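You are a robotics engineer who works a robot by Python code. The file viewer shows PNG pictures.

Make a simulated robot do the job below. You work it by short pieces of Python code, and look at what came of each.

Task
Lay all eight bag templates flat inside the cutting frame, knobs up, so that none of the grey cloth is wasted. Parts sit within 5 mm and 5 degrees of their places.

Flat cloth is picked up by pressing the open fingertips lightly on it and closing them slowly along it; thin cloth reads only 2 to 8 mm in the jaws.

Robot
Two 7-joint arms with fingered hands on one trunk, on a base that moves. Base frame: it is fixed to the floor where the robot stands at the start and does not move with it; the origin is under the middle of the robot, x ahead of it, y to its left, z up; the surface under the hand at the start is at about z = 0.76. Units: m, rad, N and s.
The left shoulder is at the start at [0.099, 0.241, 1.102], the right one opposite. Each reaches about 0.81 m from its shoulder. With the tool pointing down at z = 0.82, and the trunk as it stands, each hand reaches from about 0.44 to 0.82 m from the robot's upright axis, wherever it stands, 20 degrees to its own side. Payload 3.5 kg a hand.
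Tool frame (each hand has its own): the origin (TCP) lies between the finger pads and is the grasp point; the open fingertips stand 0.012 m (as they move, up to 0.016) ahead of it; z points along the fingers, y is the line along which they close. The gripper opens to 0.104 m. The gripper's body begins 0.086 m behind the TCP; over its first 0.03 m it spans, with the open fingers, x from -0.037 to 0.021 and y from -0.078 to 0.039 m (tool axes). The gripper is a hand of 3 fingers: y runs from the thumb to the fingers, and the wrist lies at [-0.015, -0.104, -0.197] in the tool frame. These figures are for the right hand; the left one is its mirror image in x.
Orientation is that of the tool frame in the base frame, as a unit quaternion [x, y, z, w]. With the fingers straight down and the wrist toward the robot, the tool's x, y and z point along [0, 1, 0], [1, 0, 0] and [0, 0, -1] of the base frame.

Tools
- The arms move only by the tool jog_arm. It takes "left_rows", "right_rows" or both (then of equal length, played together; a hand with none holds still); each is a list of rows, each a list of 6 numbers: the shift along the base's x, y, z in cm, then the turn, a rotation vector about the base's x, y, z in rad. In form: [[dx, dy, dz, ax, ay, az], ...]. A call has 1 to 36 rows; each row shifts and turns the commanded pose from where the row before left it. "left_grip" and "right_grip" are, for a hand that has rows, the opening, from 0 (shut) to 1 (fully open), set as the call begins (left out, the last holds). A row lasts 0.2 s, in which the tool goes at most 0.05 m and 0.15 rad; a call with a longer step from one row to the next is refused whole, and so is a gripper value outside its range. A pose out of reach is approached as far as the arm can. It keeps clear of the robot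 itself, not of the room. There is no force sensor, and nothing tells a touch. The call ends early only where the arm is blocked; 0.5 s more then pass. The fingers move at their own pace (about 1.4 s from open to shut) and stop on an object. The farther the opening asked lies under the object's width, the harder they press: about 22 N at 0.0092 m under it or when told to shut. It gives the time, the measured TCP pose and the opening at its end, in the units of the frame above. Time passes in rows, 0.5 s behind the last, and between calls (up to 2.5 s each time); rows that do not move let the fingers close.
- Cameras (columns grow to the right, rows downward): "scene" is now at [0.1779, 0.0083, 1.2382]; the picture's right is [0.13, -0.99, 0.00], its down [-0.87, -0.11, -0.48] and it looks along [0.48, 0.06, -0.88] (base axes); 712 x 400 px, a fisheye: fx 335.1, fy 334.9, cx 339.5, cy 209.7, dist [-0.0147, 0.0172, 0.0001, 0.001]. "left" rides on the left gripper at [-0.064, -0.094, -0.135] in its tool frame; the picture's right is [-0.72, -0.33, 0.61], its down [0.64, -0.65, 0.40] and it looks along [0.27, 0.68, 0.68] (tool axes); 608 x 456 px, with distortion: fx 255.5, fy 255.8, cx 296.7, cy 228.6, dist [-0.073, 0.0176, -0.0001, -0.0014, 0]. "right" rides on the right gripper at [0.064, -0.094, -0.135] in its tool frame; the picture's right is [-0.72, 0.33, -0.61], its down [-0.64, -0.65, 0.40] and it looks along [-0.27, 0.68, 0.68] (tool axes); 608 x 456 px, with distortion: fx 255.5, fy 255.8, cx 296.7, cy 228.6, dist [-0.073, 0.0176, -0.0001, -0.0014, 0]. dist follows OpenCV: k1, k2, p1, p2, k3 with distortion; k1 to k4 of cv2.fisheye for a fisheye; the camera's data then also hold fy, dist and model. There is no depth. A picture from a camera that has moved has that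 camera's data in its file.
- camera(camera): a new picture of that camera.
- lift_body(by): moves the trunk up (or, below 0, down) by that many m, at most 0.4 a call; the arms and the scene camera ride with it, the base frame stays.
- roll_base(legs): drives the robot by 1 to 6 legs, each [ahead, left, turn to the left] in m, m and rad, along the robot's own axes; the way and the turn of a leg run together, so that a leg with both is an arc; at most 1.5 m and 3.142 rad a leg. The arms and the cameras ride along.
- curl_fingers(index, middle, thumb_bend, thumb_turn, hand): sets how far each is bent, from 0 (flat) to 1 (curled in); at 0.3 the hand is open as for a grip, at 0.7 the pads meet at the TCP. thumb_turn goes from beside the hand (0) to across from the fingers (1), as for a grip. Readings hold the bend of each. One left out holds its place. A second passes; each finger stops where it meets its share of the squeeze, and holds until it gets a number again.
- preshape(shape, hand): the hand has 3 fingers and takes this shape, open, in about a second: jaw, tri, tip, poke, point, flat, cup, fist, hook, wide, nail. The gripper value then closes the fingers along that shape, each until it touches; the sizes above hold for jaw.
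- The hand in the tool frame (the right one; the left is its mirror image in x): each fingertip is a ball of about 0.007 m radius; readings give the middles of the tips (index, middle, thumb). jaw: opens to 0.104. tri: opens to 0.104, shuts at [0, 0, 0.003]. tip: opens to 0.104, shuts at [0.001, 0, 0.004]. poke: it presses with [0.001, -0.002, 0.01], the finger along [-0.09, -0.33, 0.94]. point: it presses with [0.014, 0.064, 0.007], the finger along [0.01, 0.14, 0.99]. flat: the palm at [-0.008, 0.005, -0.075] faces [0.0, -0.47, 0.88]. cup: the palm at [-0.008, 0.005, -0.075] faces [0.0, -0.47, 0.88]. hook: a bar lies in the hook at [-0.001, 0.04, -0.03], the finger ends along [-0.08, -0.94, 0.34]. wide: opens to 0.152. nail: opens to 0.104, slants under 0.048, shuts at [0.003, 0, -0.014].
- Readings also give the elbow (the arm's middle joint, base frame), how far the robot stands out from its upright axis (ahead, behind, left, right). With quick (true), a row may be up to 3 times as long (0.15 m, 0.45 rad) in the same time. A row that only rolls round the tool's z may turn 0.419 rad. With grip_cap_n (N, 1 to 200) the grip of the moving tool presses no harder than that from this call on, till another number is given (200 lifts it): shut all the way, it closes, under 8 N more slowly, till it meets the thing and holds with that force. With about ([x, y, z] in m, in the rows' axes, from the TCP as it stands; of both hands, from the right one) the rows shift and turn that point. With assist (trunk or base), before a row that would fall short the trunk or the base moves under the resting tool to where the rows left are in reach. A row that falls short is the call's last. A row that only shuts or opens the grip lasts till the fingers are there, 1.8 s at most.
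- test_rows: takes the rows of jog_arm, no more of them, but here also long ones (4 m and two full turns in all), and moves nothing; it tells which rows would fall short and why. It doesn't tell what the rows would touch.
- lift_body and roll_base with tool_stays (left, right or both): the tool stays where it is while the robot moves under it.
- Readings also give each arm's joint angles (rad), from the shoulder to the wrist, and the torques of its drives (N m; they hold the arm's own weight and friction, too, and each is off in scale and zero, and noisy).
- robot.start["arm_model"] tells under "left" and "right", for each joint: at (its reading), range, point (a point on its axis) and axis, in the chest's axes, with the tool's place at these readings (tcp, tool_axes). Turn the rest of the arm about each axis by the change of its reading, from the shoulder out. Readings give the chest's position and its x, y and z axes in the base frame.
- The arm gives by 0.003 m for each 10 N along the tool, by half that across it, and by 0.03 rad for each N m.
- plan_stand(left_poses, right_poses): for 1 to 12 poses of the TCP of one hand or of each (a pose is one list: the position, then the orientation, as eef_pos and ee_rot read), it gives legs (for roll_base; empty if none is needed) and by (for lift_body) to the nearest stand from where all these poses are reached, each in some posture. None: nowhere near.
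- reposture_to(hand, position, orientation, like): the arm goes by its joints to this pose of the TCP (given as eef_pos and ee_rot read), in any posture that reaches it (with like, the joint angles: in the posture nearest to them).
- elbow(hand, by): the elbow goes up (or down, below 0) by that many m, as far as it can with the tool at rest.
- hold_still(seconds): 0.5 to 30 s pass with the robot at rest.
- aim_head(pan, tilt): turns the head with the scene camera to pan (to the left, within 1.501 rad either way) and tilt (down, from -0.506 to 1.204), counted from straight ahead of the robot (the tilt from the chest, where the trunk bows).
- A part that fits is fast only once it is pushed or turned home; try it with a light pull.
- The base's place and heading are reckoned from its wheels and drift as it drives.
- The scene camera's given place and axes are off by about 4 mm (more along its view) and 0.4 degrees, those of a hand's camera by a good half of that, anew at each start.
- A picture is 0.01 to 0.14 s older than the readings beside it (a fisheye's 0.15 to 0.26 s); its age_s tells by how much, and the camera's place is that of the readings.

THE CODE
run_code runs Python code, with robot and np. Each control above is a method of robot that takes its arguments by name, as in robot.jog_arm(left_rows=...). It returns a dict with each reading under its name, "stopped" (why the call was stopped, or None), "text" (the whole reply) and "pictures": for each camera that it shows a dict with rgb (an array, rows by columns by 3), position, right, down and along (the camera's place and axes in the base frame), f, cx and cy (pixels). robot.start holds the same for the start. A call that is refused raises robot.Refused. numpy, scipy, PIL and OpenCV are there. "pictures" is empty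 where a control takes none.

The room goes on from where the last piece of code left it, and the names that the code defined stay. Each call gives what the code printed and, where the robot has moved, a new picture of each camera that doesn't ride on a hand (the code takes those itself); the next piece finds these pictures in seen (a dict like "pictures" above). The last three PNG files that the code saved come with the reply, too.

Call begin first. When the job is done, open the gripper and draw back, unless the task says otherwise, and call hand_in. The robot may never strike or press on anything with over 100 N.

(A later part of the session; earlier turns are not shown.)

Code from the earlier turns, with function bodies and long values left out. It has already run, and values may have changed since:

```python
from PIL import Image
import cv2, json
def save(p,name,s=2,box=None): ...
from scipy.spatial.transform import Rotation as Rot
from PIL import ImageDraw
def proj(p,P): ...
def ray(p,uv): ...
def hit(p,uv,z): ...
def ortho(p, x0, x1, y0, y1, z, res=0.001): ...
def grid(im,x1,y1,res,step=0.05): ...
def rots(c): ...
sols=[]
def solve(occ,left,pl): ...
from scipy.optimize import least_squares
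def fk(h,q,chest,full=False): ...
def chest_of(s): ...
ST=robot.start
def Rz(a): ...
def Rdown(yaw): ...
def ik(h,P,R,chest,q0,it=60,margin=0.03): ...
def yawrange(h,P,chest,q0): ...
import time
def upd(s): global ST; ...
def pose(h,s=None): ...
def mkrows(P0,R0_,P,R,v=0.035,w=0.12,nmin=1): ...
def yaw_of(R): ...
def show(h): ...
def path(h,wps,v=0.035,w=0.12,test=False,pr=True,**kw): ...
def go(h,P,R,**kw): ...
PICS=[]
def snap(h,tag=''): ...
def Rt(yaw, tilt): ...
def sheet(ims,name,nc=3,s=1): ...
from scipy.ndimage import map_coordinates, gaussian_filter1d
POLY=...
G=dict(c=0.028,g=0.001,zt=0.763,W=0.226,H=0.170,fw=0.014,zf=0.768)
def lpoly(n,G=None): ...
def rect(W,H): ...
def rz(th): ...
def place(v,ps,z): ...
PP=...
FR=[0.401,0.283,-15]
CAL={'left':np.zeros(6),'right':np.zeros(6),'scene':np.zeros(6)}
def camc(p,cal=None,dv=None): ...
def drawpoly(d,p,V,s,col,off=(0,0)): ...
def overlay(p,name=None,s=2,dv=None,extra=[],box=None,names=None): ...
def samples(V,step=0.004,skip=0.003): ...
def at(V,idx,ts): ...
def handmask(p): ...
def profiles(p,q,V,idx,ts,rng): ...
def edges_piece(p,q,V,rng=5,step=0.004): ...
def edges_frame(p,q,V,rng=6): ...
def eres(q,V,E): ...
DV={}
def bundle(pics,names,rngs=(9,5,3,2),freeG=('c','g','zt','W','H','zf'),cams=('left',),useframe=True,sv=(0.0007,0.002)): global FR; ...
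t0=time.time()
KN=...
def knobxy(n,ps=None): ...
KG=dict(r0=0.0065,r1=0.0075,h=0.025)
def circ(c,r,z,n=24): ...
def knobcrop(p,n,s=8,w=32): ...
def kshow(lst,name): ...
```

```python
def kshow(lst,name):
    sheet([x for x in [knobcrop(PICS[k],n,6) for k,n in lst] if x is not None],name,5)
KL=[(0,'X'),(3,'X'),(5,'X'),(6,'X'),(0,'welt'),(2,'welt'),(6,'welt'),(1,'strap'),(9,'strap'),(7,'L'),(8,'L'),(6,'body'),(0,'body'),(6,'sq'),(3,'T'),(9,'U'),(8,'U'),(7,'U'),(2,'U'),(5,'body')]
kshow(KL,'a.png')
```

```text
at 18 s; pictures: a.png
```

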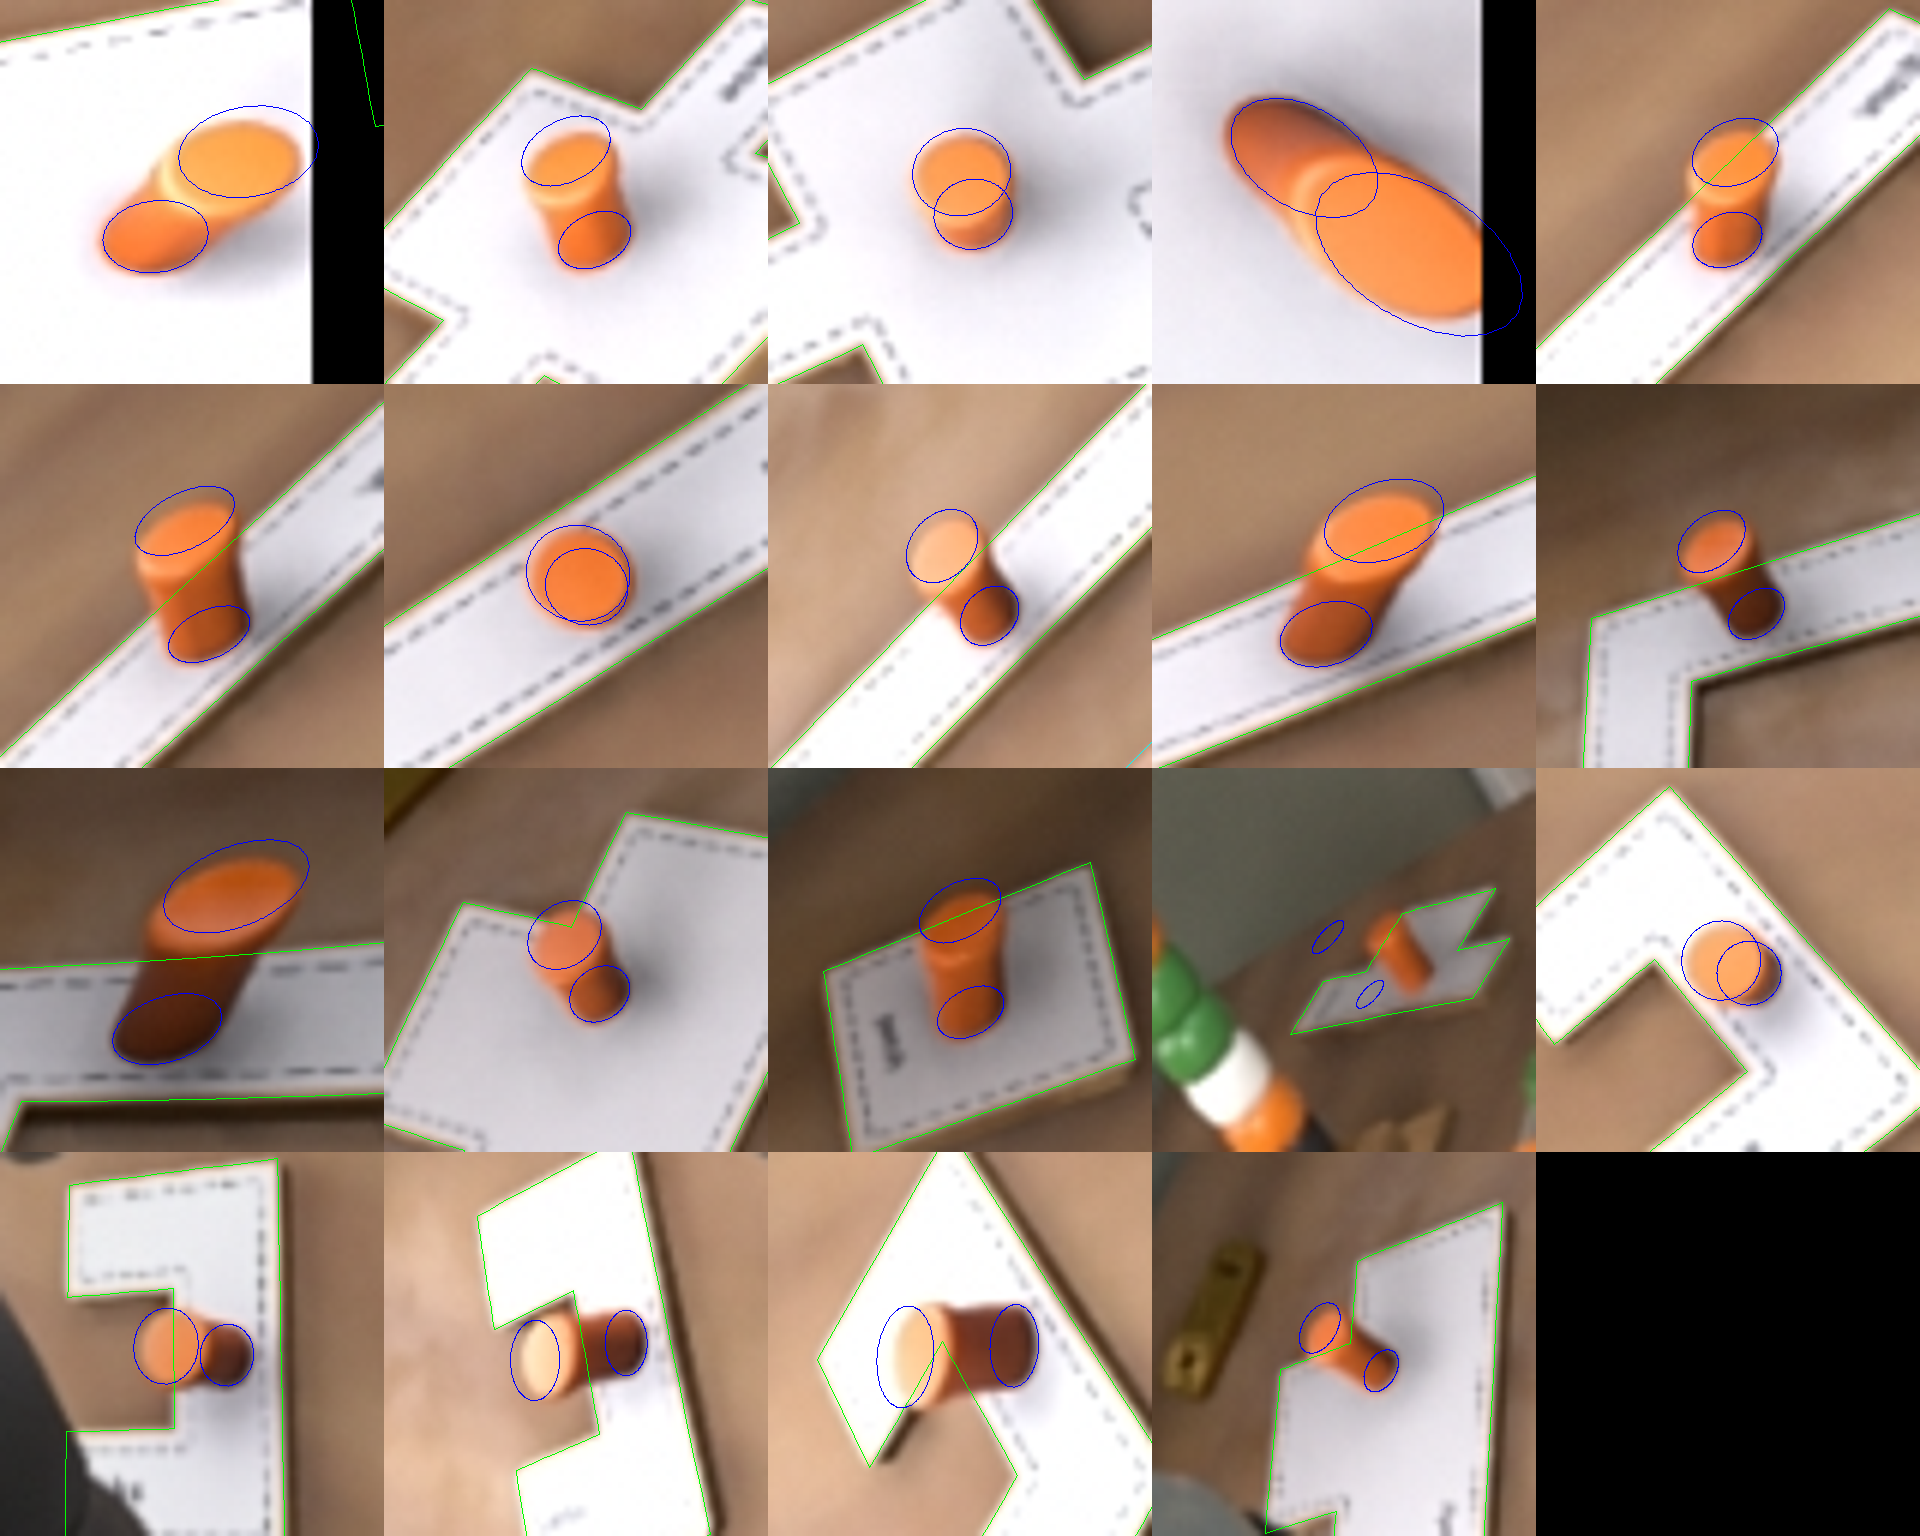

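```python
KN['T']=[-0.014,-0.014];KG.update(r0=0.007,r1=0.008,h=0.022)
path('left',[([0.42,0.33,0.92],Rt(-5,10)),([*knobxy('welt'),0.87],Rt(-15,0))])
Z=[[0]*6]
def grip(h,g,n=1,**kw):
    s=upd(robot.jog_arm(**{h+'_rows':Z*n,h+'_grip':g},**kw));print('grip',s[h+'_grip_width'],s[h+'_fingertips'],s[h+'_bend'],'t',s['time']);return s
ims=[]
for sh in ('tri','jaw'):
    upd(robot.preshape(shape=sh,hand='left'))
    for g in (0.4,0.25,0.13):
        grip('left',g);ims.append(snap('left')['rgb'])
sheet(ims,'a.png')
```

```text
left [0.4796 0.059  0.8719] yaw -14.4 tilt 0.26 w 0.1038 q [0.82, 0.412, -1.011, 1.958, 0.344, -1.506, 0.853] t 21.7
   err mm [0.1 0.6 1.9] deg 0.67
grip 0.0422 [[-0.0088, 0.0269, 0.0047], [0.0098, 0.0282, 0.0033], [-0.0006, -0.029, 0.0042]] [0.54, 0.55, 0.53, 1.0] t 24.4
grip 0.0249 [[-0.0088, 0.0205, 0.0037], [0.0087, 0.0191, 0.0046], [0.0002, -0.0202, 0.0025]] [0.6, 0.6, 0.61, 1.0] t 25.8
grip 0.013 [[-0.0082, 0.0113, 0.0027], [0.0098, 0.0103, 0.0029], [-0.0009, -0.0085, 0.0005]] [0.68, 0.68, 0.65, 1.0] t 26.9
grip 0.0417 [[-0.0057, 0.0278, 0.0041], [0.0108, 0.0283, 0.0045], [0.0002, -0.0288, 0.0023]] [0.54, 0.54, 0.53, 1.0] t 29.6
grip 0.0254 [[-0.0061, 0.0192, 0.0035], [0.0102, 0.0198, 0.0038], [0.0002, -0.0204, 0.0035]] [0.61, 0.6, 0.6, 1.0] t 30.6
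grip 0.0152 [[-0.0068, 0.0128, 0.0041], [0.011, 0.0136, 0.0027], [0.0004, -0.0137, 0.0022]] [0.66, 0.65, 0.64, 1.0] t 31.7
at 32 s; pictures: scene, a.png
```

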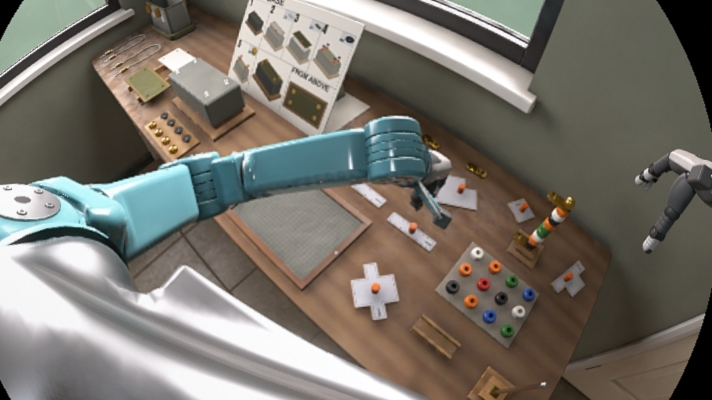

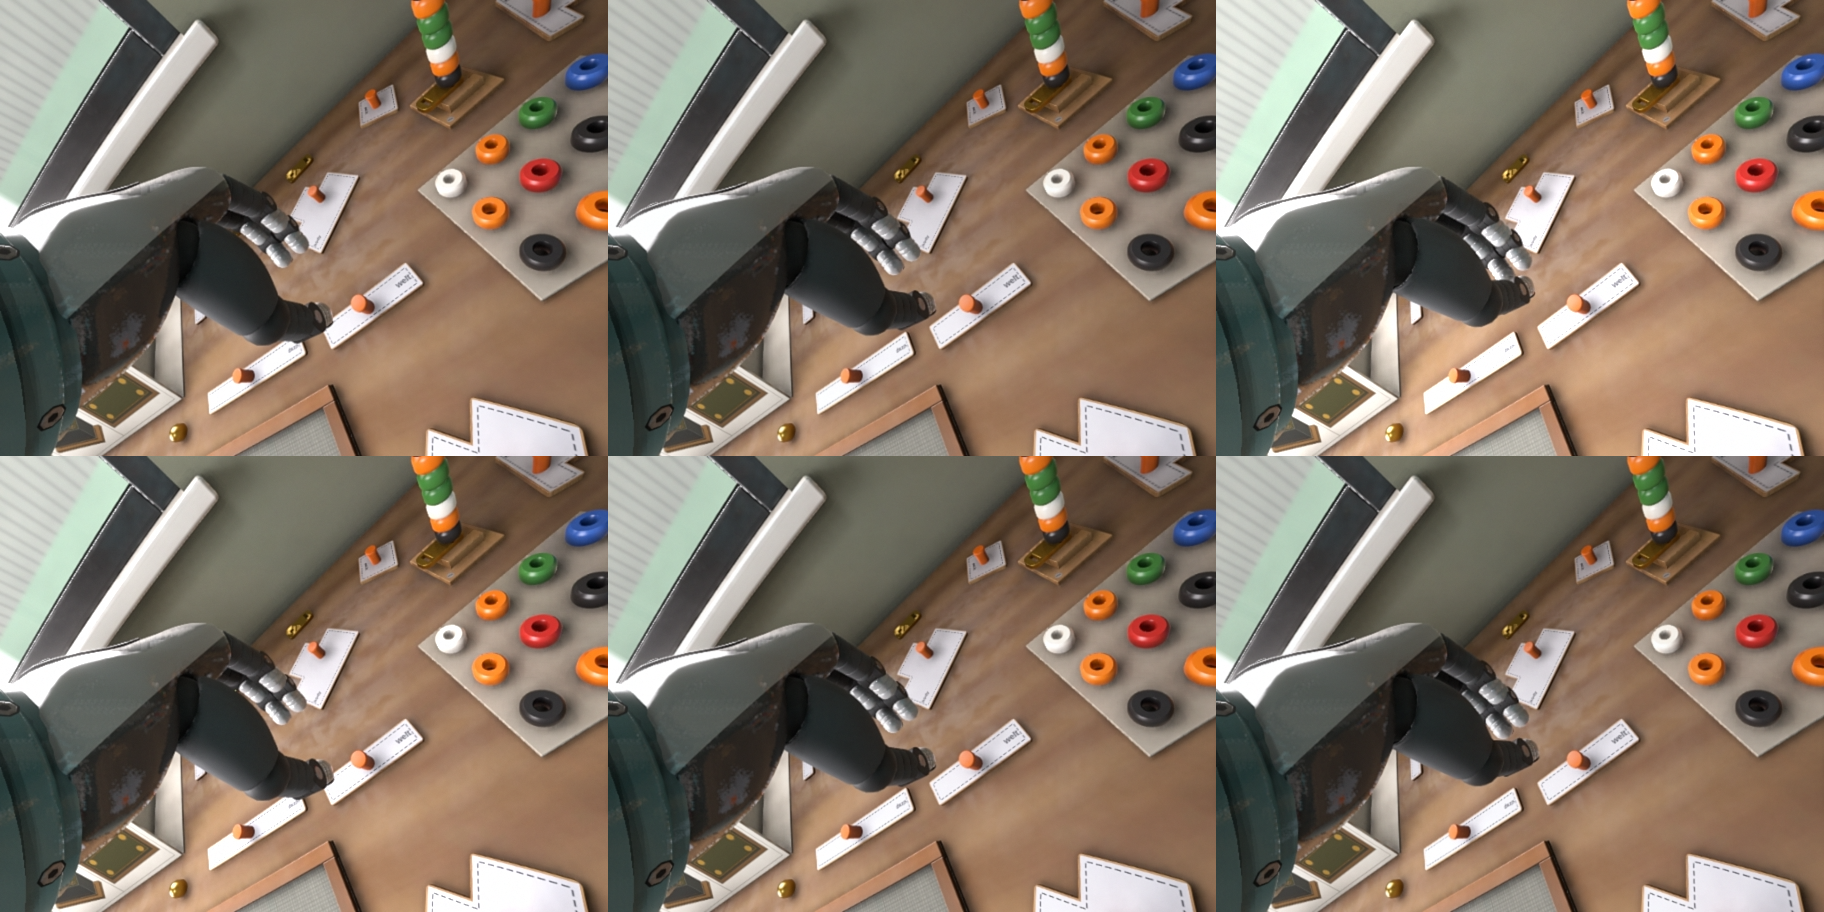

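```python
upd(robot.preshape(shape='tri',hand='left'));grip('left',0.4)
def mkmask(p,wd):
    m=np.zeros((456,608),np.uint8)
    if wd>0.03: pts=[(0,218),(30,196),(150,168),(205,162),(232,170),(275,192),(312,238),(310,254),(292,272),(274,270),(238,234),(250,256),(284,294),(325,297),(336,312),(334,336),(300,348),(255,348),(215,330),(178,302),(140,365),(85,405),(60,456),(0,456)]
    else: pts=[(0,218),(30,196),(150,168),(205,162),(232,170),(275,196),(300,222),(318,254),(316,272),(304,276),(322,282),(324,304),(290,324),(260,332),(215,322),(178,302),(140,365),(85,405),(60,456),(0,456)]
    pts=np.array(pts)
    if p['cam']=='right': pts[:,0]=593-pts[:,0];pts[pts[:,0]==593,0]=608
    cv2.fillPoly(m,[pts.astype(np.int32)],1);return m
_snap=snap
def snap(h,tag=''):
    p=_snap(h,tag)
    if h!='scene' and ST[h+'_grip_width']<0.06: p['mask']=mkmask(p,ST[h+'_grip_width'])
    return p
ZP={n:G['zt'] for n in PP}
def rob(r,sc): return np.sign(r)*np.sqrt(np.log1p((r/sc)**2))*sc
def fit(p,free=(),static=(),frame=True,rngs=(6,3,2),sv=(0.001,0.002),commit=True):
    pp={n:np.array(PP[n],float) for n in free};dv=np.zeros(6)
    VF=place(rect(G['W'],G['H']),FR,G['zf'])
    for rng in rngs:
        q=camc(p,dv=dv);obs=[]
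        for n in list(free)+list(static):
            E=edges_piece(p,q,place(lpoly(n),pp.get(n,PP[n]),ZP[n]),rng,0.003)
            if len(E)>4: obs.append((n,E))
        if frame:
            E=edges_frame(p,q,VF,rng)
            if len(E)>4: obs.append(('F',E))
        def f(x):
            q=camc(p,dv=x[:6]);r=[x[:6]/np.repeat(sv,3)]
            for n,E in obs:
                V=VF if n=='F' else place(lpoly(n),x[6+3*free.index(n):9+3*free.index(n)] if n in free else PP[n],ZP[n])
                r.append(rob(eres(q,V,E),0.5 if rng<4 else 1.5))
            return np.concatenate(r+[1e-4*(x-x0)])
        x0=np.r_[dv,np.ravel([pp[n] for n in free])]
        sol=least_squares(f,x0,x_scale='jac',max_nfev=20);dv=sol.x[:6];pp={n:sol.x[6+3*i:9+3*i] for i,n in enumerate(free)}
    DV[p['id']]=dv
    print('fit',{n:len(E) for n,E in obs},'rms %.2f'%np.sqrt(np.mean(sol.fun**2)),'dv',np.round(dv*1000,1))
    for n in free:
        print('  ',n,np.round(pp[n],4),'change mm/deg',np.round((pp[n]-PP[n])*[1000,1000,1],2))
        if commit: PP[n]=list(pp[n])
    return pp
go('left',[*knobxy('welt'),0.81],Rt(-13,0))
a=snap('left');fit(a,['welt'],[],False,commit=False);overlay(a,'a.png',2.5,DV[a['id']]);
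```

```text
grip 0.0414 [[-0.0081, 0.0278, 0.0042], [0.0093, 0.029, 0.0032], [0.0001, -0.0294, 0.003]] [0.54, 0.54, 0.54, 1.0] t 34.2
left [0.4785 0.058  0.8104] yaw -13.2 tilt 0.47 w 0.041 q [0.738, 0.405, -1.075, 1.838, 0.229, -1.351, 0.895] t 35.1
   err mm [-1.  -0.4  0.4] deg 0.53
fit {} rms 0.00 dv [0. 0. 0. 0. 0. 0.]
   welt [  0.4795   0.0584 -13.1528] change mm/deg [0. 0. 0.]
at 35 s; pictures: scene, a.png
```

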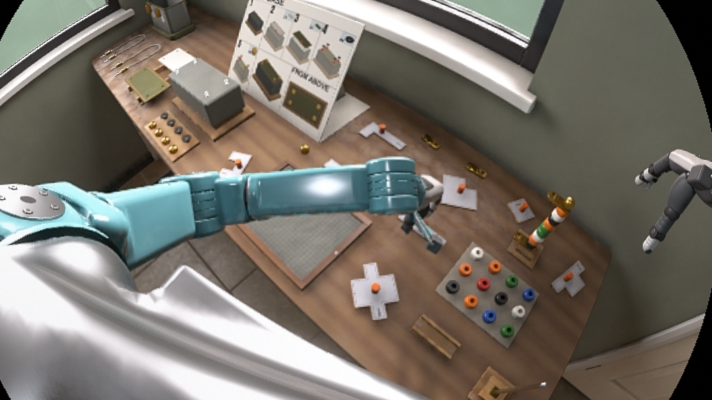

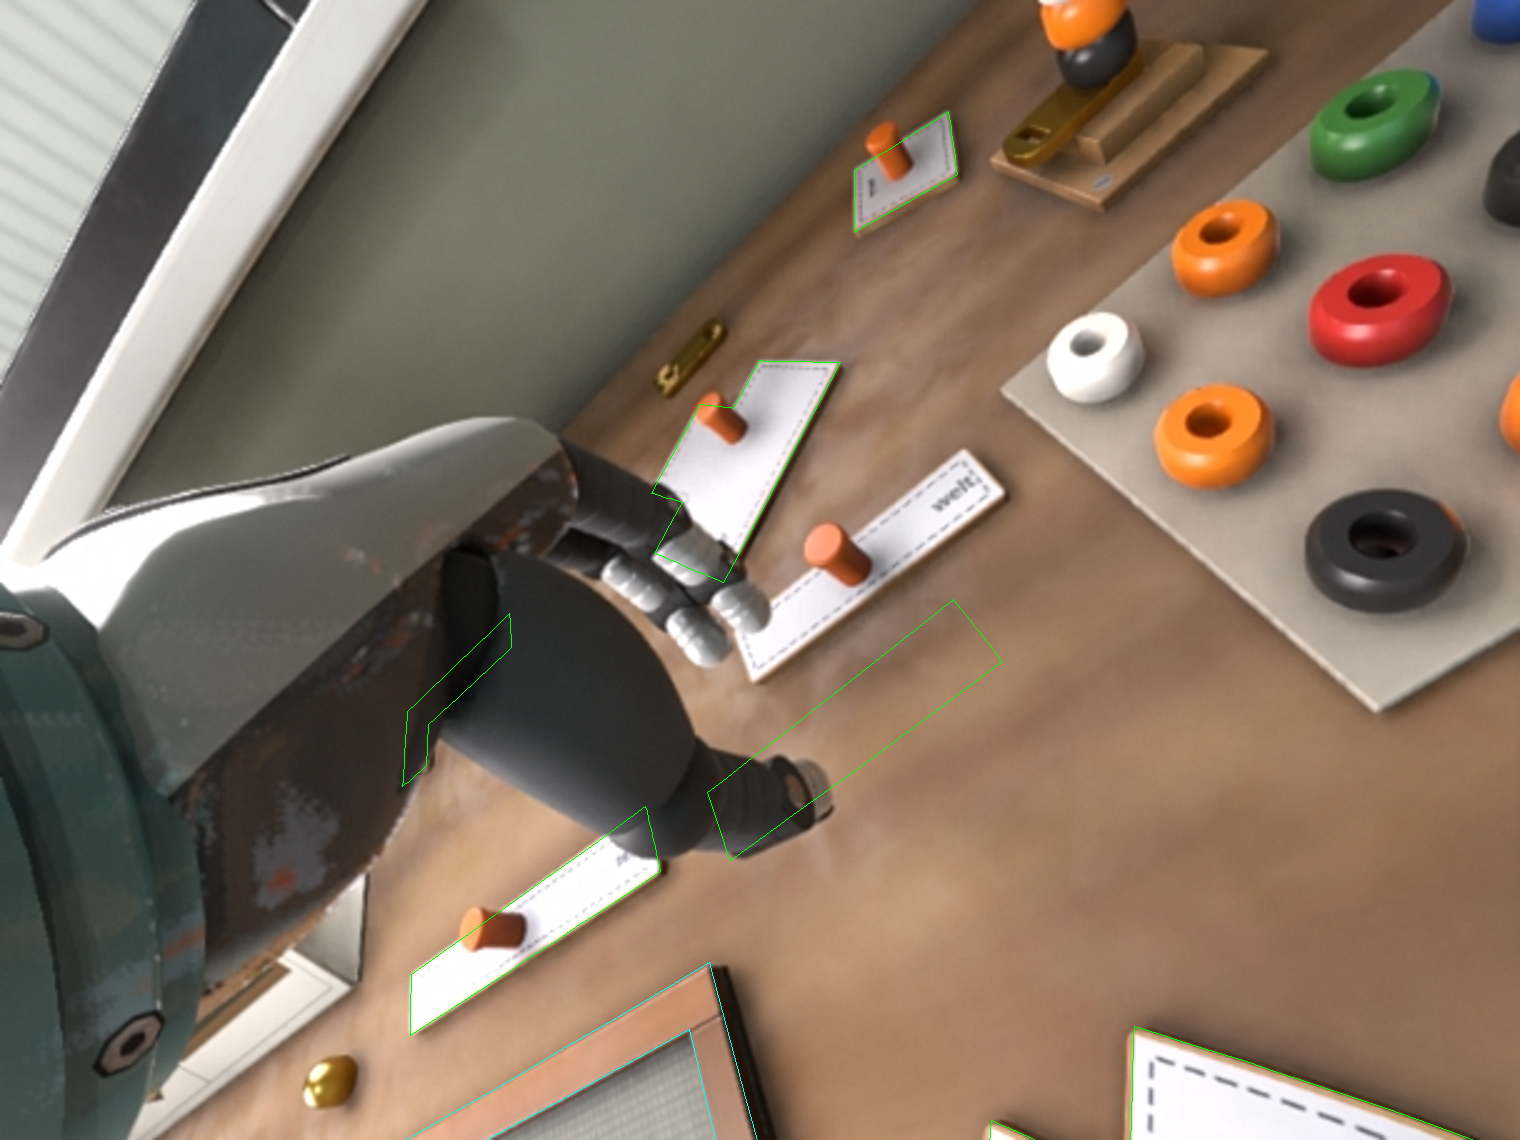

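```python
sheet([overlay(PICS[k],None,1) for k in (6,10,12,15,16)],'a.png',3)
print([(p['id'],np.round(p['tcp'][0],3)) for p in PICS[10:]])
print(hit(camc(a),np.array([[965,450],[1005,495],[755,682],[853,570]])/2.5,G['zt']))
```

```text
[(10, array([0.479, 0.059, 0.872])), (11, array([0.479, 0.059, 0.872])), (12, array([0.479, 0.059, 0.872])), (13, array([0.479, 0.059, 0.872])), (14, array([0.479, 0.059, 0.872])), (15, array([0.479, 0.059, 0.872])), (16, array([0.478, 0.058, 0.81 ]))]
[[ 0.51331781 -0.04185082  0.76657775]
 [ 0.48923562 -0.03445866  0.76657775]
 [ 0.51999732  0.06893651  0.76657775]
 [ 0.51805012  0.01456077  0.76657775]]
at 35 s; pictures: a.png
```

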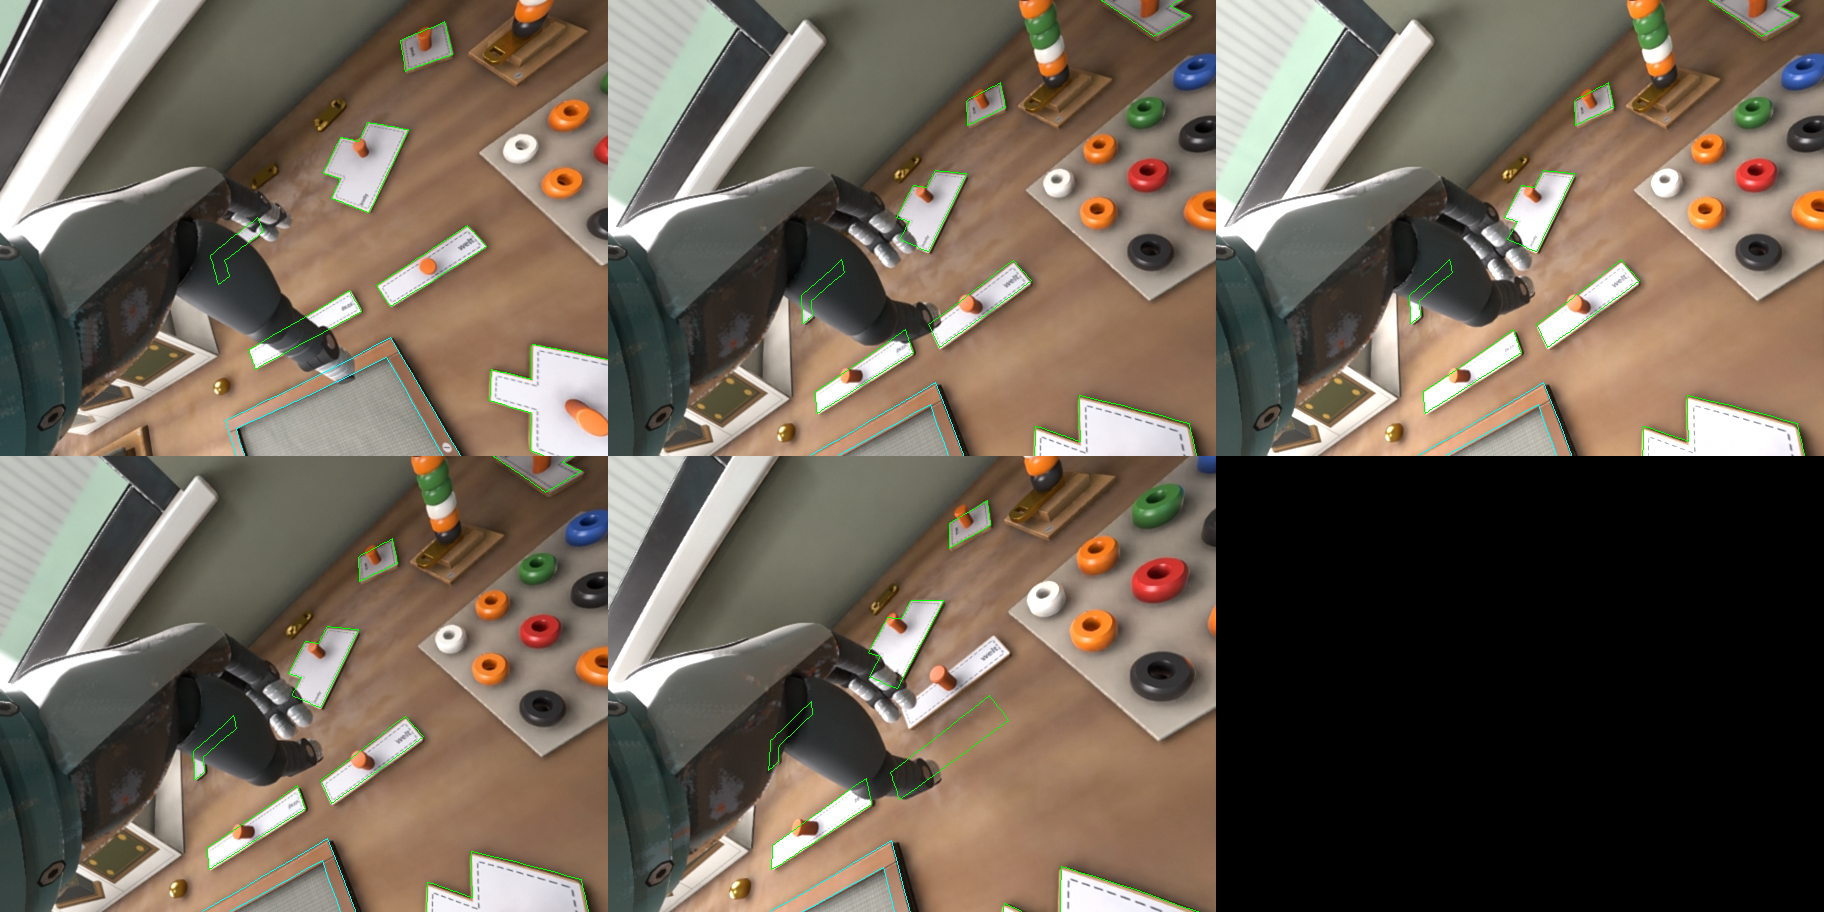

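```python
PP['welt']=[0.5167,0.0170,-16.5]
a=snap('left');fit(a,['welt'],['strap','body','X'],True,rngs=(9,5,3,2))
go('left',[*knobxy('welt'),0.81],Rt(-16,0))
a=snap('left');fit(a,['welt'],['strap','body'],True);overlay(a,'a.png',2.5,DV[a['id']]);
```

```text
fit {'welt': 66, 'strap': 92, 'body': 62, 'X': 15, 'F': 16} rms 0.17 dv [ 0.2  0.2  0.6 -0.4  1.   0.2]
   welt [ 5.17700e-01  1.38000e-02 -1.64418e+01] change mm/deg [ 0.95 -3.16  0.06]
left [0.5177 0.0124 0.8088] yaw -15.8 tilt 0.26 w 0.041 q [0.829, 0.246, -1.079, 1.592, 0.271, -1.267, 0.815] t 36.0
   err mm [ 0.  -1.4 -1.2] deg 0.30
fit {'welt': 44, 'strap': 52, 'body': 44} rms 0.22 dv [ 0.2 -1.   0.1  1.3  0.7  0.9]
   welt [ 5.19100e-01  1.24000e-02 -1.68001e+01] change mm/deg [ 1.4  -1.41 -0.36]
at 36 s; pictures: scene, a.png
```

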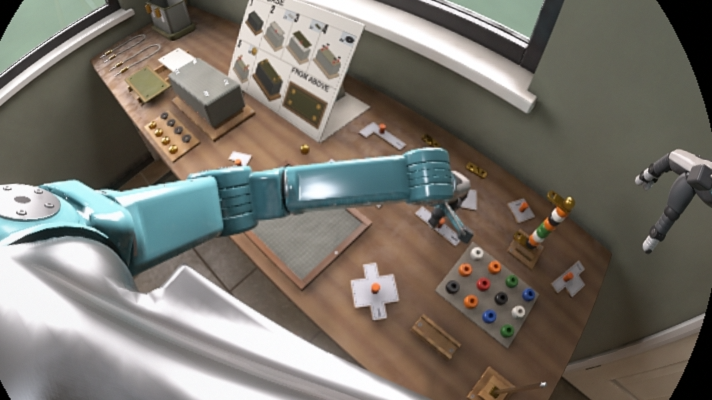

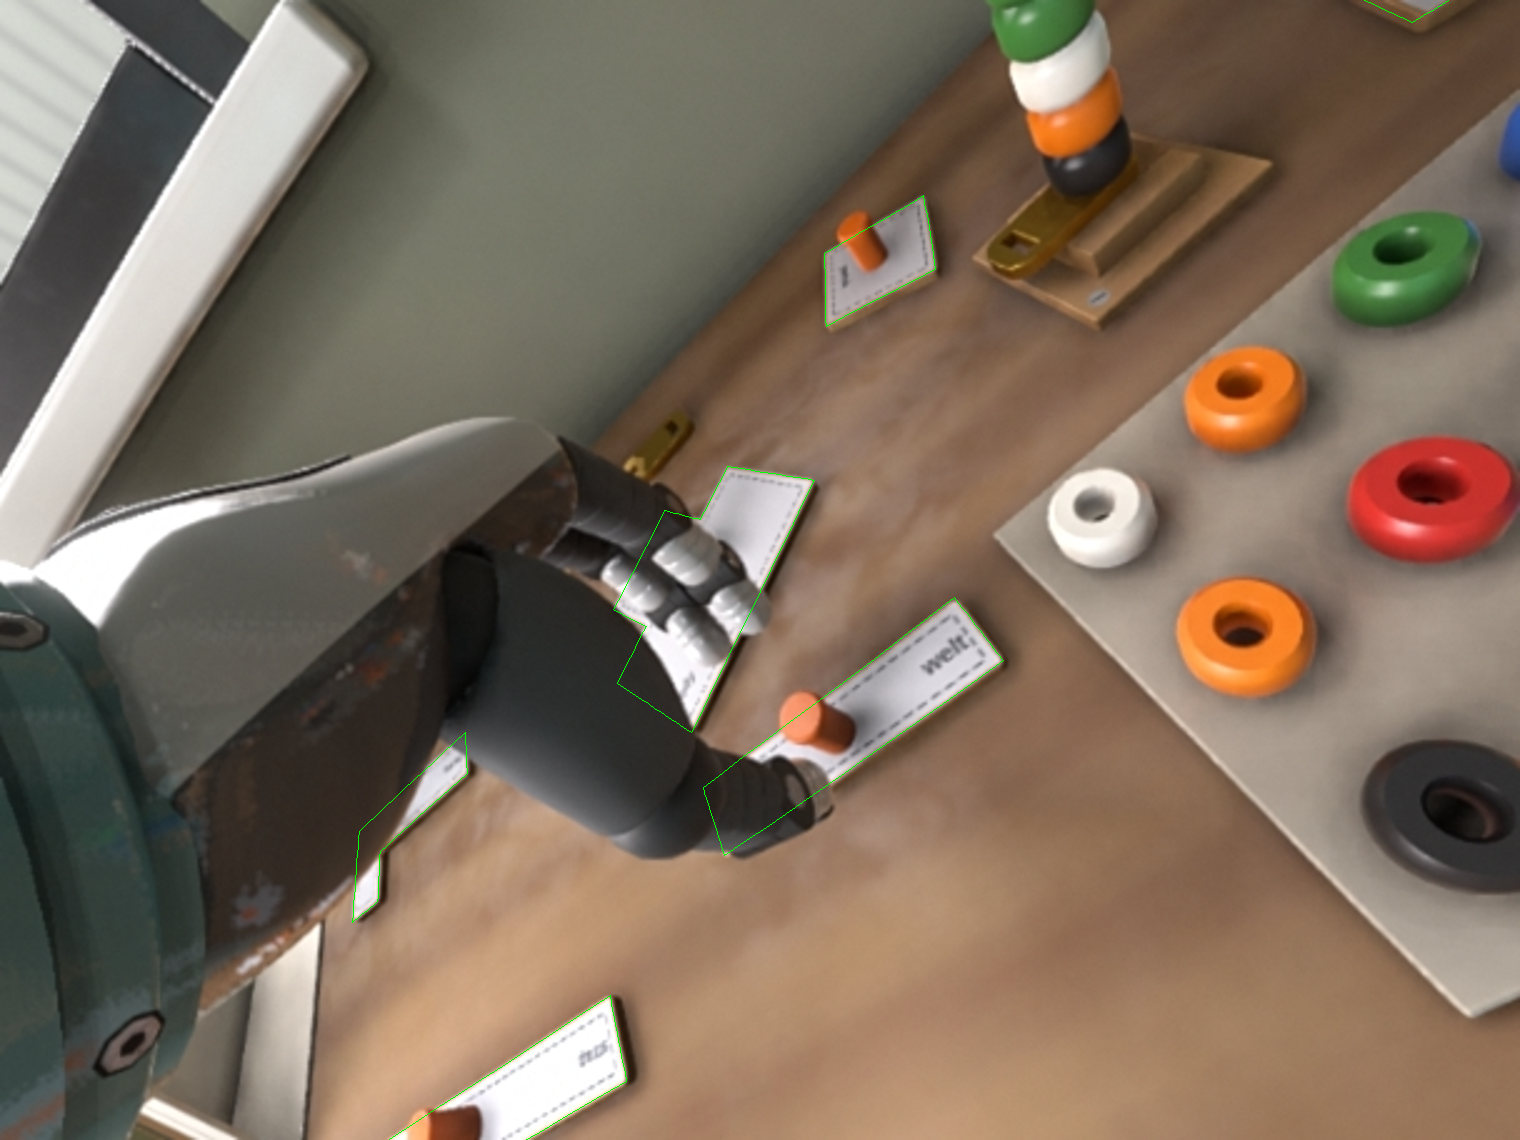

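```python
def targets():
    T={}
    for n,(k,cc) in sols[1].items():
        cc=np.array(cc);ctr=(cc.min(0)+cc.max(0)+1)/2-[4,3]
        xy=(rz(FR[2])@np.array([ctr[1]*0.028,-ctr[0]*0.028,0]))[:2]+FR[:2]
        T[n]=[xy[0],xy[1],FR[2]+90*k]
    return T
TG=targets();c=chest_of(ST)
def wrap(a): return (a+180)%360-180
for n in TG:
    k=knobxy(n,TG[n]);print(n,np.round(TG[n],4),'knob',np.round(k,3),'turn %.0f'%wrap(TG[n][2]-PP[n][2]),'place',yawrange('left',[*k,0.783],c,ST['left_joint angles']),yawrange('left',[*k,0.83],c,ST['left_joint angles']),'pick',yawrange('left',[*knobxy(n),0.78],c,ST['left_joint angles']))
k=knobxy('welt',TG['welt'])
print(path('left',[([*knobxy('welt'),0.83],Rt(-15,0)),([*k,0.83],Rt(-15,0)),([*k,0.78],Rt(-15,0))],test=True))
```

```text
body [  0.3676   0.3488 -14.5662] knob [0.364 0.335] turn -31 place [-200, 110] [-200, 100] pick [-50, 20]
T [  0.4424   0.3583 255.4338] knob [0.432 0.375] turn 21 place [-190, 130] [-200, 130] pick None
strap [  0.4619   0.2665 -14.5662] knob [0.462 0.266] turn 1 place [-200, 130] [-200, 110] pick [-120, 130]
sq [  0.4283   0.3041 -14.5662] knob [0.428 0.304] turn -60 place [-200, 130] [-200, 110] pick None
X [ 0.3736  0.2605 75.4338] knob [0.374 0.26 ] turn 39 place [-200, 110] [-200, 90] pick [-200, 70]
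welt [  0.3123   0.2475 -14.5662] knob [0.312 0.247] turn 2 place [-200, 110] [-200, -30] pick [-120, 70]
L [  0.4343   0.2158 165.4338] knob [0.417 0.206] turn -178 place [-200, 100] [-200, 90] pick [-10, 20]
U [ 0.3595  0.2063 75.4338] knob [0.356 0.193] turn -26 place [-200, 100] [-200, 80] pick [-110, 190]
every row is in reach
left fingertips at the last pose, as now bent (base frame): [[0.338, 0.234, 0.776], [0.343, 0.25, 0.776], [0.285, 0.256, 0.777]]
at 36 s; pictures: scene
```

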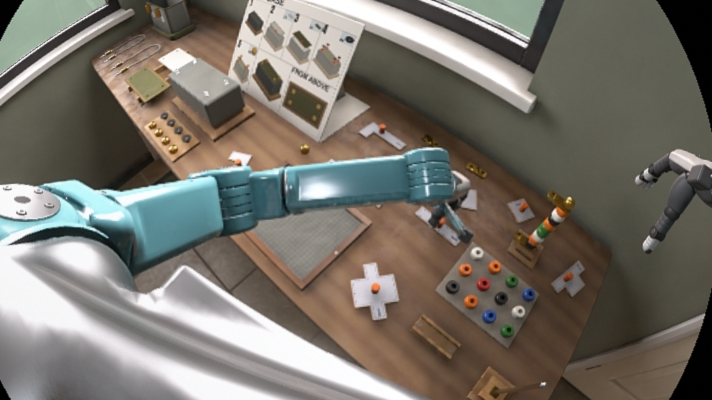

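```python
a=snap('left');fit(a,['welt'],['strap','body'],True)
ZG=0.7806
go('left',[*knobxy('welt'),ZG+0.003],Rt(-16,0),v=0.01)
go('left',[*knobxy('welt'),ZG],Rt(-16,0),v=0.01)
a=snap('left');fit(a,['welt'],['strap','body'],True,commit=False)
grip('left',0.0,1,grip_cap_n=10)
b=snap('left');fit(b,['welt'],['strap','body'],True,commit=False)
P,R=pose('left');go('left',P+[0,0,0.02],R,v=0.006)
c_=snap('left')
bx=(200,150,460,400)
sheet([overlay(x,None,2.5,DV.get(x['id']),box=bx) for x in (a,b,c_)],'a.png')
```

```text
fit {'welt': 44, 'strap': 52, 'body': 44} rms 0.23 dv [ 0.2 -1.   0.1  1.3  0.7  0.9]
   welt [ 5.19100e-01  1.24000e-02 -1.68232e+01] change mm/deg [ 0.03 -0.01 -0.02]
left [0.5188 0.0142 0.7829] yaw -15.8 tilt 0.34 w 0.041 q [0.801, 0.232, -1.089, 1.518, 0.244, -1.194, 0.813] t 37.1
   err mm [-0.3  1.8 -0.7] deg 0.38
left [0.5199 0.0111 0.7803] yaw -16.3 tilt 0.23 w 0.041 q [0.801, 0.227, -1.096, 1.508, 0.236, -1.182, 0.81] t 37.6
   err mm [ 0.8 -1.3 -0.3] deg 0.35
fit {'welt': 42, 'strap': 40, 'body': 32} rms 0.23 dv [-0.7 -0.4  0.7  0.7 -0.1  1.2]
   welt [ 5.18900e-01  1.23000e-02 -1.63982e+01] change mm/deg [-0.15 -0.17  0.43]
grip 0.0047 [[-0.0086, 0.0068, 0.0051], [0.0086, 0.0087, 0.0042], [0.0, -0.0149, 0.0031]] [0.68, 0.69, 0.65, 1.0] t 39.3
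fit {'welt': 37, 'strap': 40, 'body': 32} rms 0.24 dv [-0.7 -0.4  0.8  0.7 -0.2  1.2]
   welt [ 5.21800e-01  1.26000e-02 -1.49094e+01] change mm/deg [2.75 0.18 1.91]
left [0.5217 0.0116 0.8001] yaw -16.3 tilt 0.23 w 0.0034 q [0.836, 0.243, -1.098, 1.564, 0.269, -1.237, 0.819] t 40.5
   err mm [ 1.8  0.5 -0.3] deg 0.00
at 41 s; pictures: scene, a.png
```

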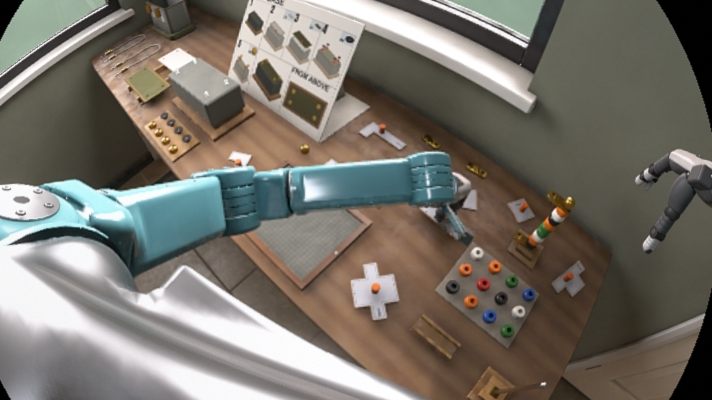

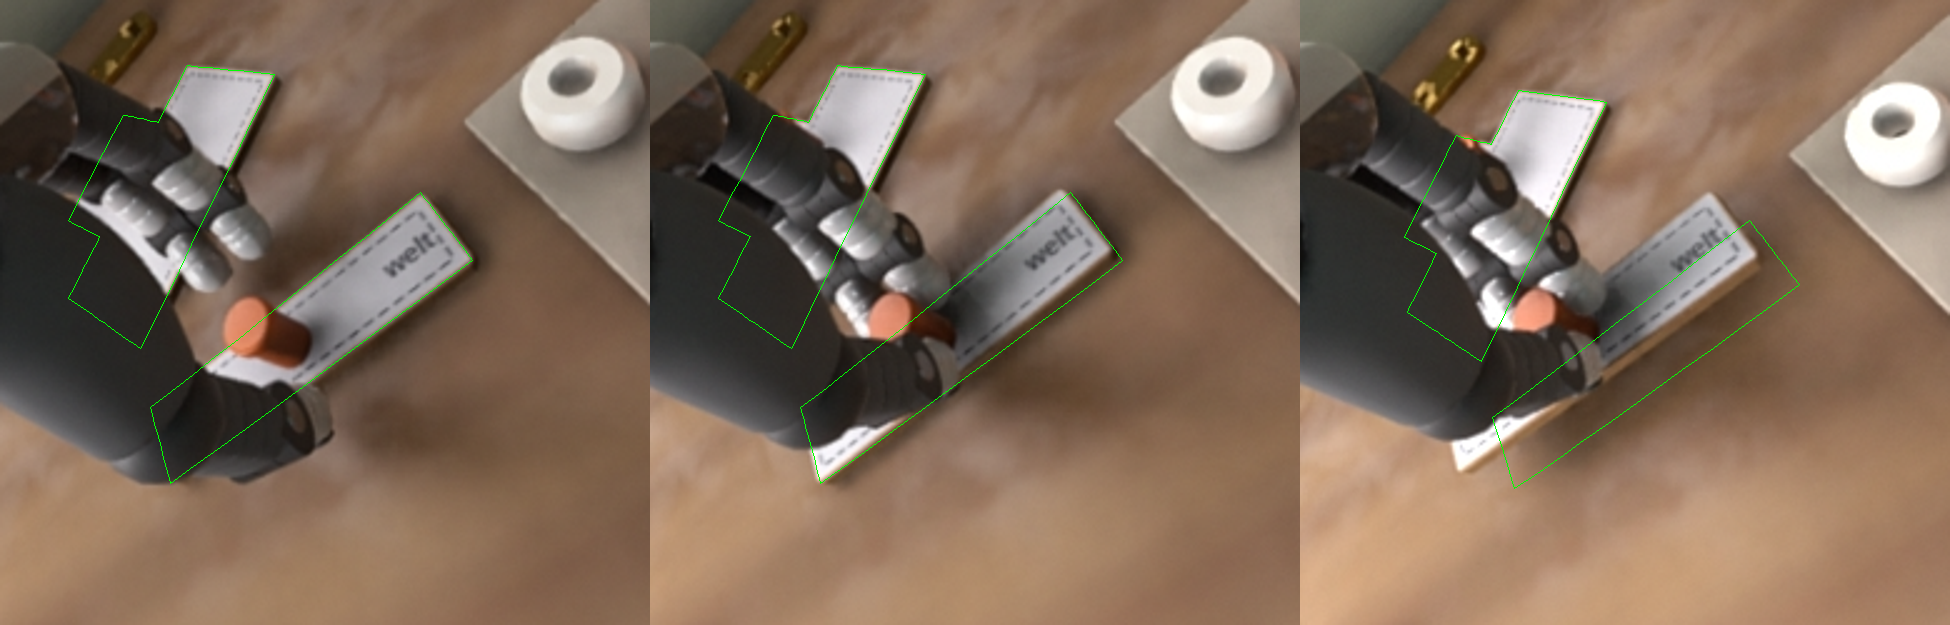

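```python
def tcpc(p,dv=None):
    # TCP pose implied by the corrected camera of picture p
    dv=DV.get(p['id'],np.zeros(6)) if dv is None else dv
    q0=camc(p);q1=camc(p,dv=dv);A=np.c_[q0['right'],q0['down'],q0['along']];B=np.c_[q1['right'],q1['down'],q1['along']]
    D=B@A.T;P,R=p['tcp'];return q1['position']+D@(P-q0['position']),D@R
def kpoly(n): return lpoly(n)-np.r_[KN[n],0]   # origin at the knob's foot
def V6(n,P,R): return kpoly(n)@R.T+P
def eul(R): return Rot.from_matrix(R).as_euler('zyx',degrees=True)
def fit6(p,n,P,R,rngs=(8,5,3,2),dv=None,st=0.3,sp=0.01,pr=True):
    q=camc(p,dv=DV.get(p['id']) if dv is None else dv);P=np.array(P,float);Pi=P.copy();Ri=R.copy();x=np.zeros(6)
    for rng in rngs:
        E=edges_piece(p,q,V6(n,P,R),rng,0.002)
        f=lambda x:np.r_[rob(eres(q,V6(n,Pi+x[:3],cv2.Rodrigues(x[3:])[0]@Ri),E),0.5 if rng<4 else 1.5),x[:3]/sp,x[3:]/st]
        sol=least_squares(f,x,x_scale='jac');x=sol.x;P=Pi+x[:3];R=cv2.Rodrigues(x[3:])[0]@Ri
    sd=np.sqrt(np.diag(np.linalg.inv(sol.jac.T@sol.jac)))*0.3
    if pr: print('fit6',n,len(E),'rms %.2f'%np.sqrt(np.mean(sol.fun**2)),'foot',np.round(P,4),'normal',np.round(R[:,2],3),'tilt %.1f'%np.degrees(np.arccos(R[2,2])),'th %.2f'%np.degrees(np.arctan2(R[1,0],R[0,0])),'sd',np.round(sd[:3]*1000,2),np.round(np.degrees(sd[3:]),2))
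    return P,R
def held_ov(p,n,P,R,s=4,bx=(200,150,460,400),more=[]):
    kc=lambda r,z:circ([0,0],r,z)@R.T+P
    return overlay(p,None,s,DV.get(p['id']),[(V6(n,P,R),(255,0,255)),(kc(0.007,0),(0,0,255)),(kc(0.008,0.022),(0,0,255))]+more,bx,[m for m in PP if m!=n])
Pb,Rb=fit6(b,'welt',[*knobxy('welt'),G['zt']],rz(PP['welt'][2]))
Pc,Rc=fit6(c_,'welt',Pb+[0,0,0.02],Rb)
for pic,P_,R_ in((b,Pb,Rb),(c_,Pc,Rc)):
    tp,tR=tcpc(pic);print('in tool',np.round(tR.T@(P_-tp),4),np.round(tR.T@R_[:,2],3))
print(ST['left_fingertips'])
sheet([held_ov(b,'welt',Pb,Rb,3.5),held_ov(c_,'welt',Pc,Rc,3.5)],'a.png',2)
```

```text
fit6 welt 53 rms 0.09 foot [0.521  0.0127 0.7672] normal [ 0.073 -0.005  0.997] tilt 4.2 th -15.33 sd [0.51 0.06 0.72] [0.53 0.83 0.44]
fit6 welt 45 rms 0.09 foot [0.5233 0.0135 0.7879] normal [ 0.069 -0.024  0.997] tilt 4.2 th -17.45 sd [0.53 0.07 0.75] [0.55 0.87 0.42]
in tool [ 0.0013 -0.0007  0.0134] [ 0.02   0.075 -0.997]
in tool [0.0022 0.0009 0.0122] [-0.001  0.075 -0.997]
[[-0.0102, 0.0052, 0.0049], [0.0101, 0.0089, 0.0029], [0.0009, -0.0116, 0.003]]
at 41 s; pictures: a.png
```

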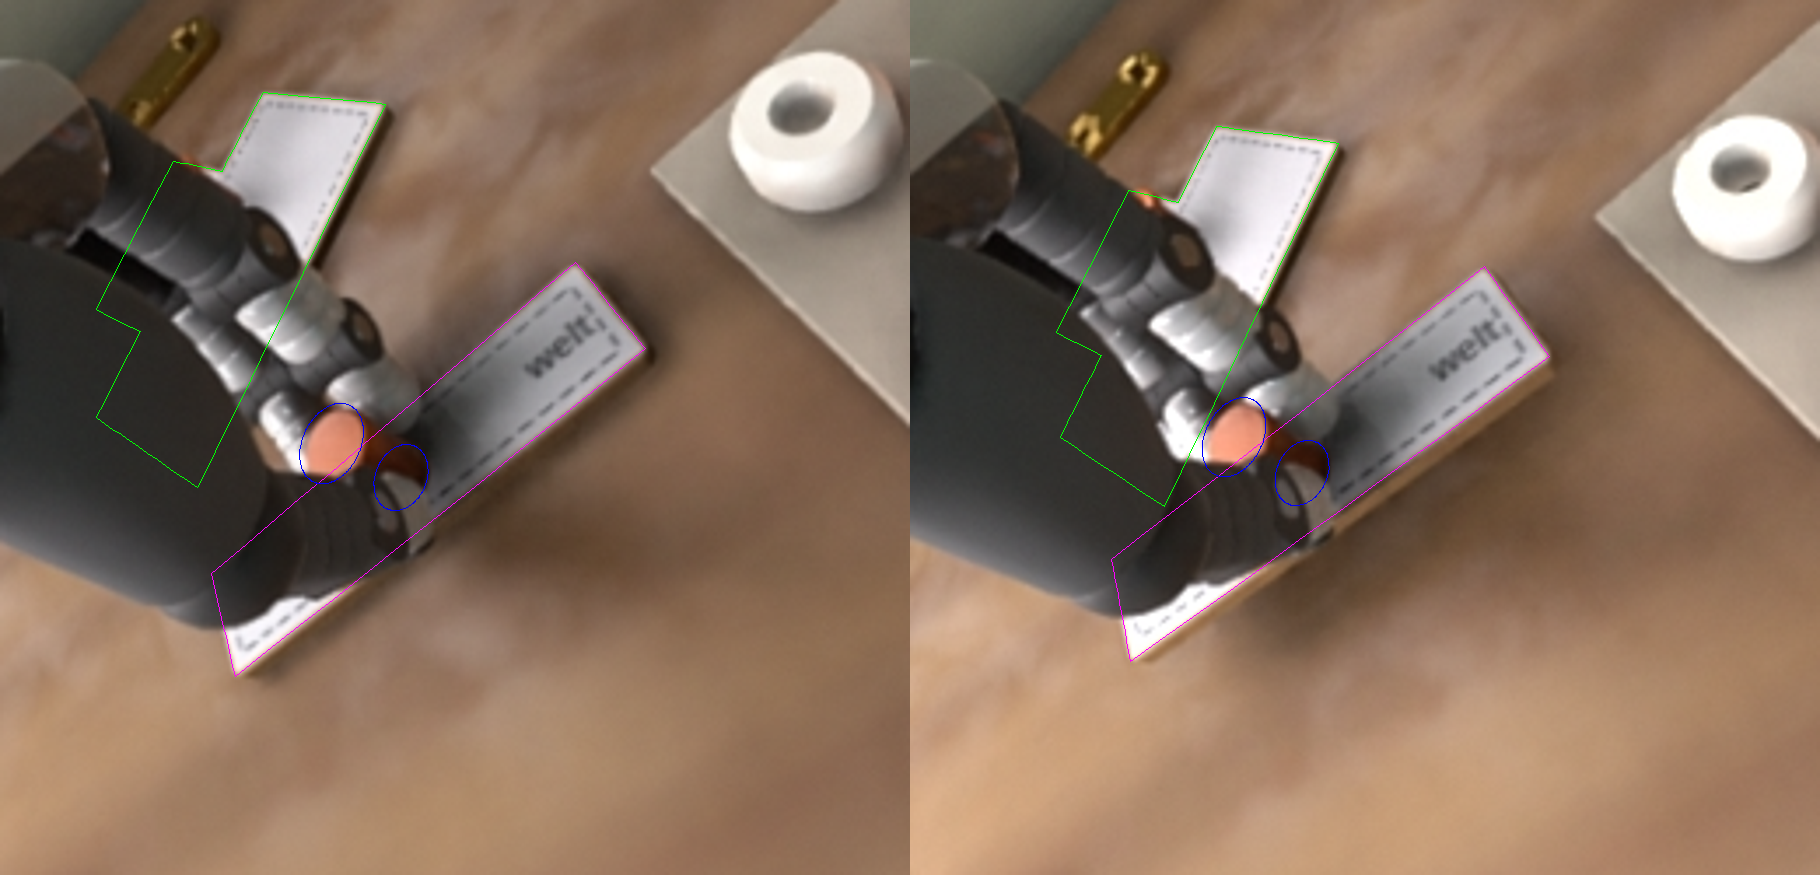

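```python
HELD={}
def sethold(h,n,p,P,R):
    tp,tR=tcpc(p);HELD[h]=(n,tR.T@(P-tp),tR.T@R);print('in tool',np.round(HELD[h][1],4),'n',np.round(HELD[h][2][:,2],3),'rel yaw %.2f'%np.degrees(np.arctan2(HELD[h][2][0,0],HELD[h][2][1,0])))
def tool_for(h,Pk,Rk):
    n,t,Rr=HELD[h];R=Rk@Rr.T;return np.array(Pk)-R@t,R
def look(h,static=(),frame=True,rngs=(5,3,2)):
    n,t,Rr=HELD[h];p=snap(h)
    if static or frame: fit(p,[],list(static),frame)
    tp,tR=tcpc(p);P,R=fit6(p,n,tp+tR@t,tR@Rr,rngs);sethold(h,n,p,P,R);return p,P,R
sethold('left','welt',c_,Pc,Rc)
k=knobxy('welt',TG['welt']);Rk=rz(TG['welt'][2])
P,R=pose('left');P2,R2=tool_for('left',[*k,0.80],Rk)
path('left',[([P[0],P[1],0.83],R),([P2[0],P2[1],0.83],R2),(P2,R2)],v=0.02)
p,P,R=look('left',['X','strap']);print(ST['left_fingertips'])
def tov(n): return [(place(lpoly(n),TG[n],G['zt']),(255,255,0))]
save(held_ov(p,'welt',P,R,2.5,None,tov('welt')),'a.png',1)
```

```text
in tool [0.0022 0.0009 0.0122] n [-0.001  0.075 -0.997] rel yaw -1.20
left [0.3168 0.239  0.8288] yaw -13.5 tilt 3.98 w 0.0024 q [0.218, 1.286, -0.965, 2.506, 0.005, -1.018, 1.223] t 44.4
   err mm [ 6.8 -6.8 16.7] deg 0.45
fit {'X': 110, 'strap': 57, 'F': 86} rms 0.23 dv [-0.2 -1.2  0.2  0.2  0.3  0.3]
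fit6 welt 57 rms 0.16 foot [0.3198 0.2407 0.8164] normal [0.015 0.018 1.   ] tilt 1.4 th -12.98 sd [0.56 0.06 0.68] [0.52 0.74 0.45]
in tool [0.0029 0.0006 0.013 ] n [ 0.025  0.08  -0.996] rel yaw 0.53
[[-0.0094, 0.0047, 0.0037], [0.0087, 0.009, 0.0045], [-0.0002, -0.0119, 0.0029]]
at 44 s; pictures: scene, a.png
```

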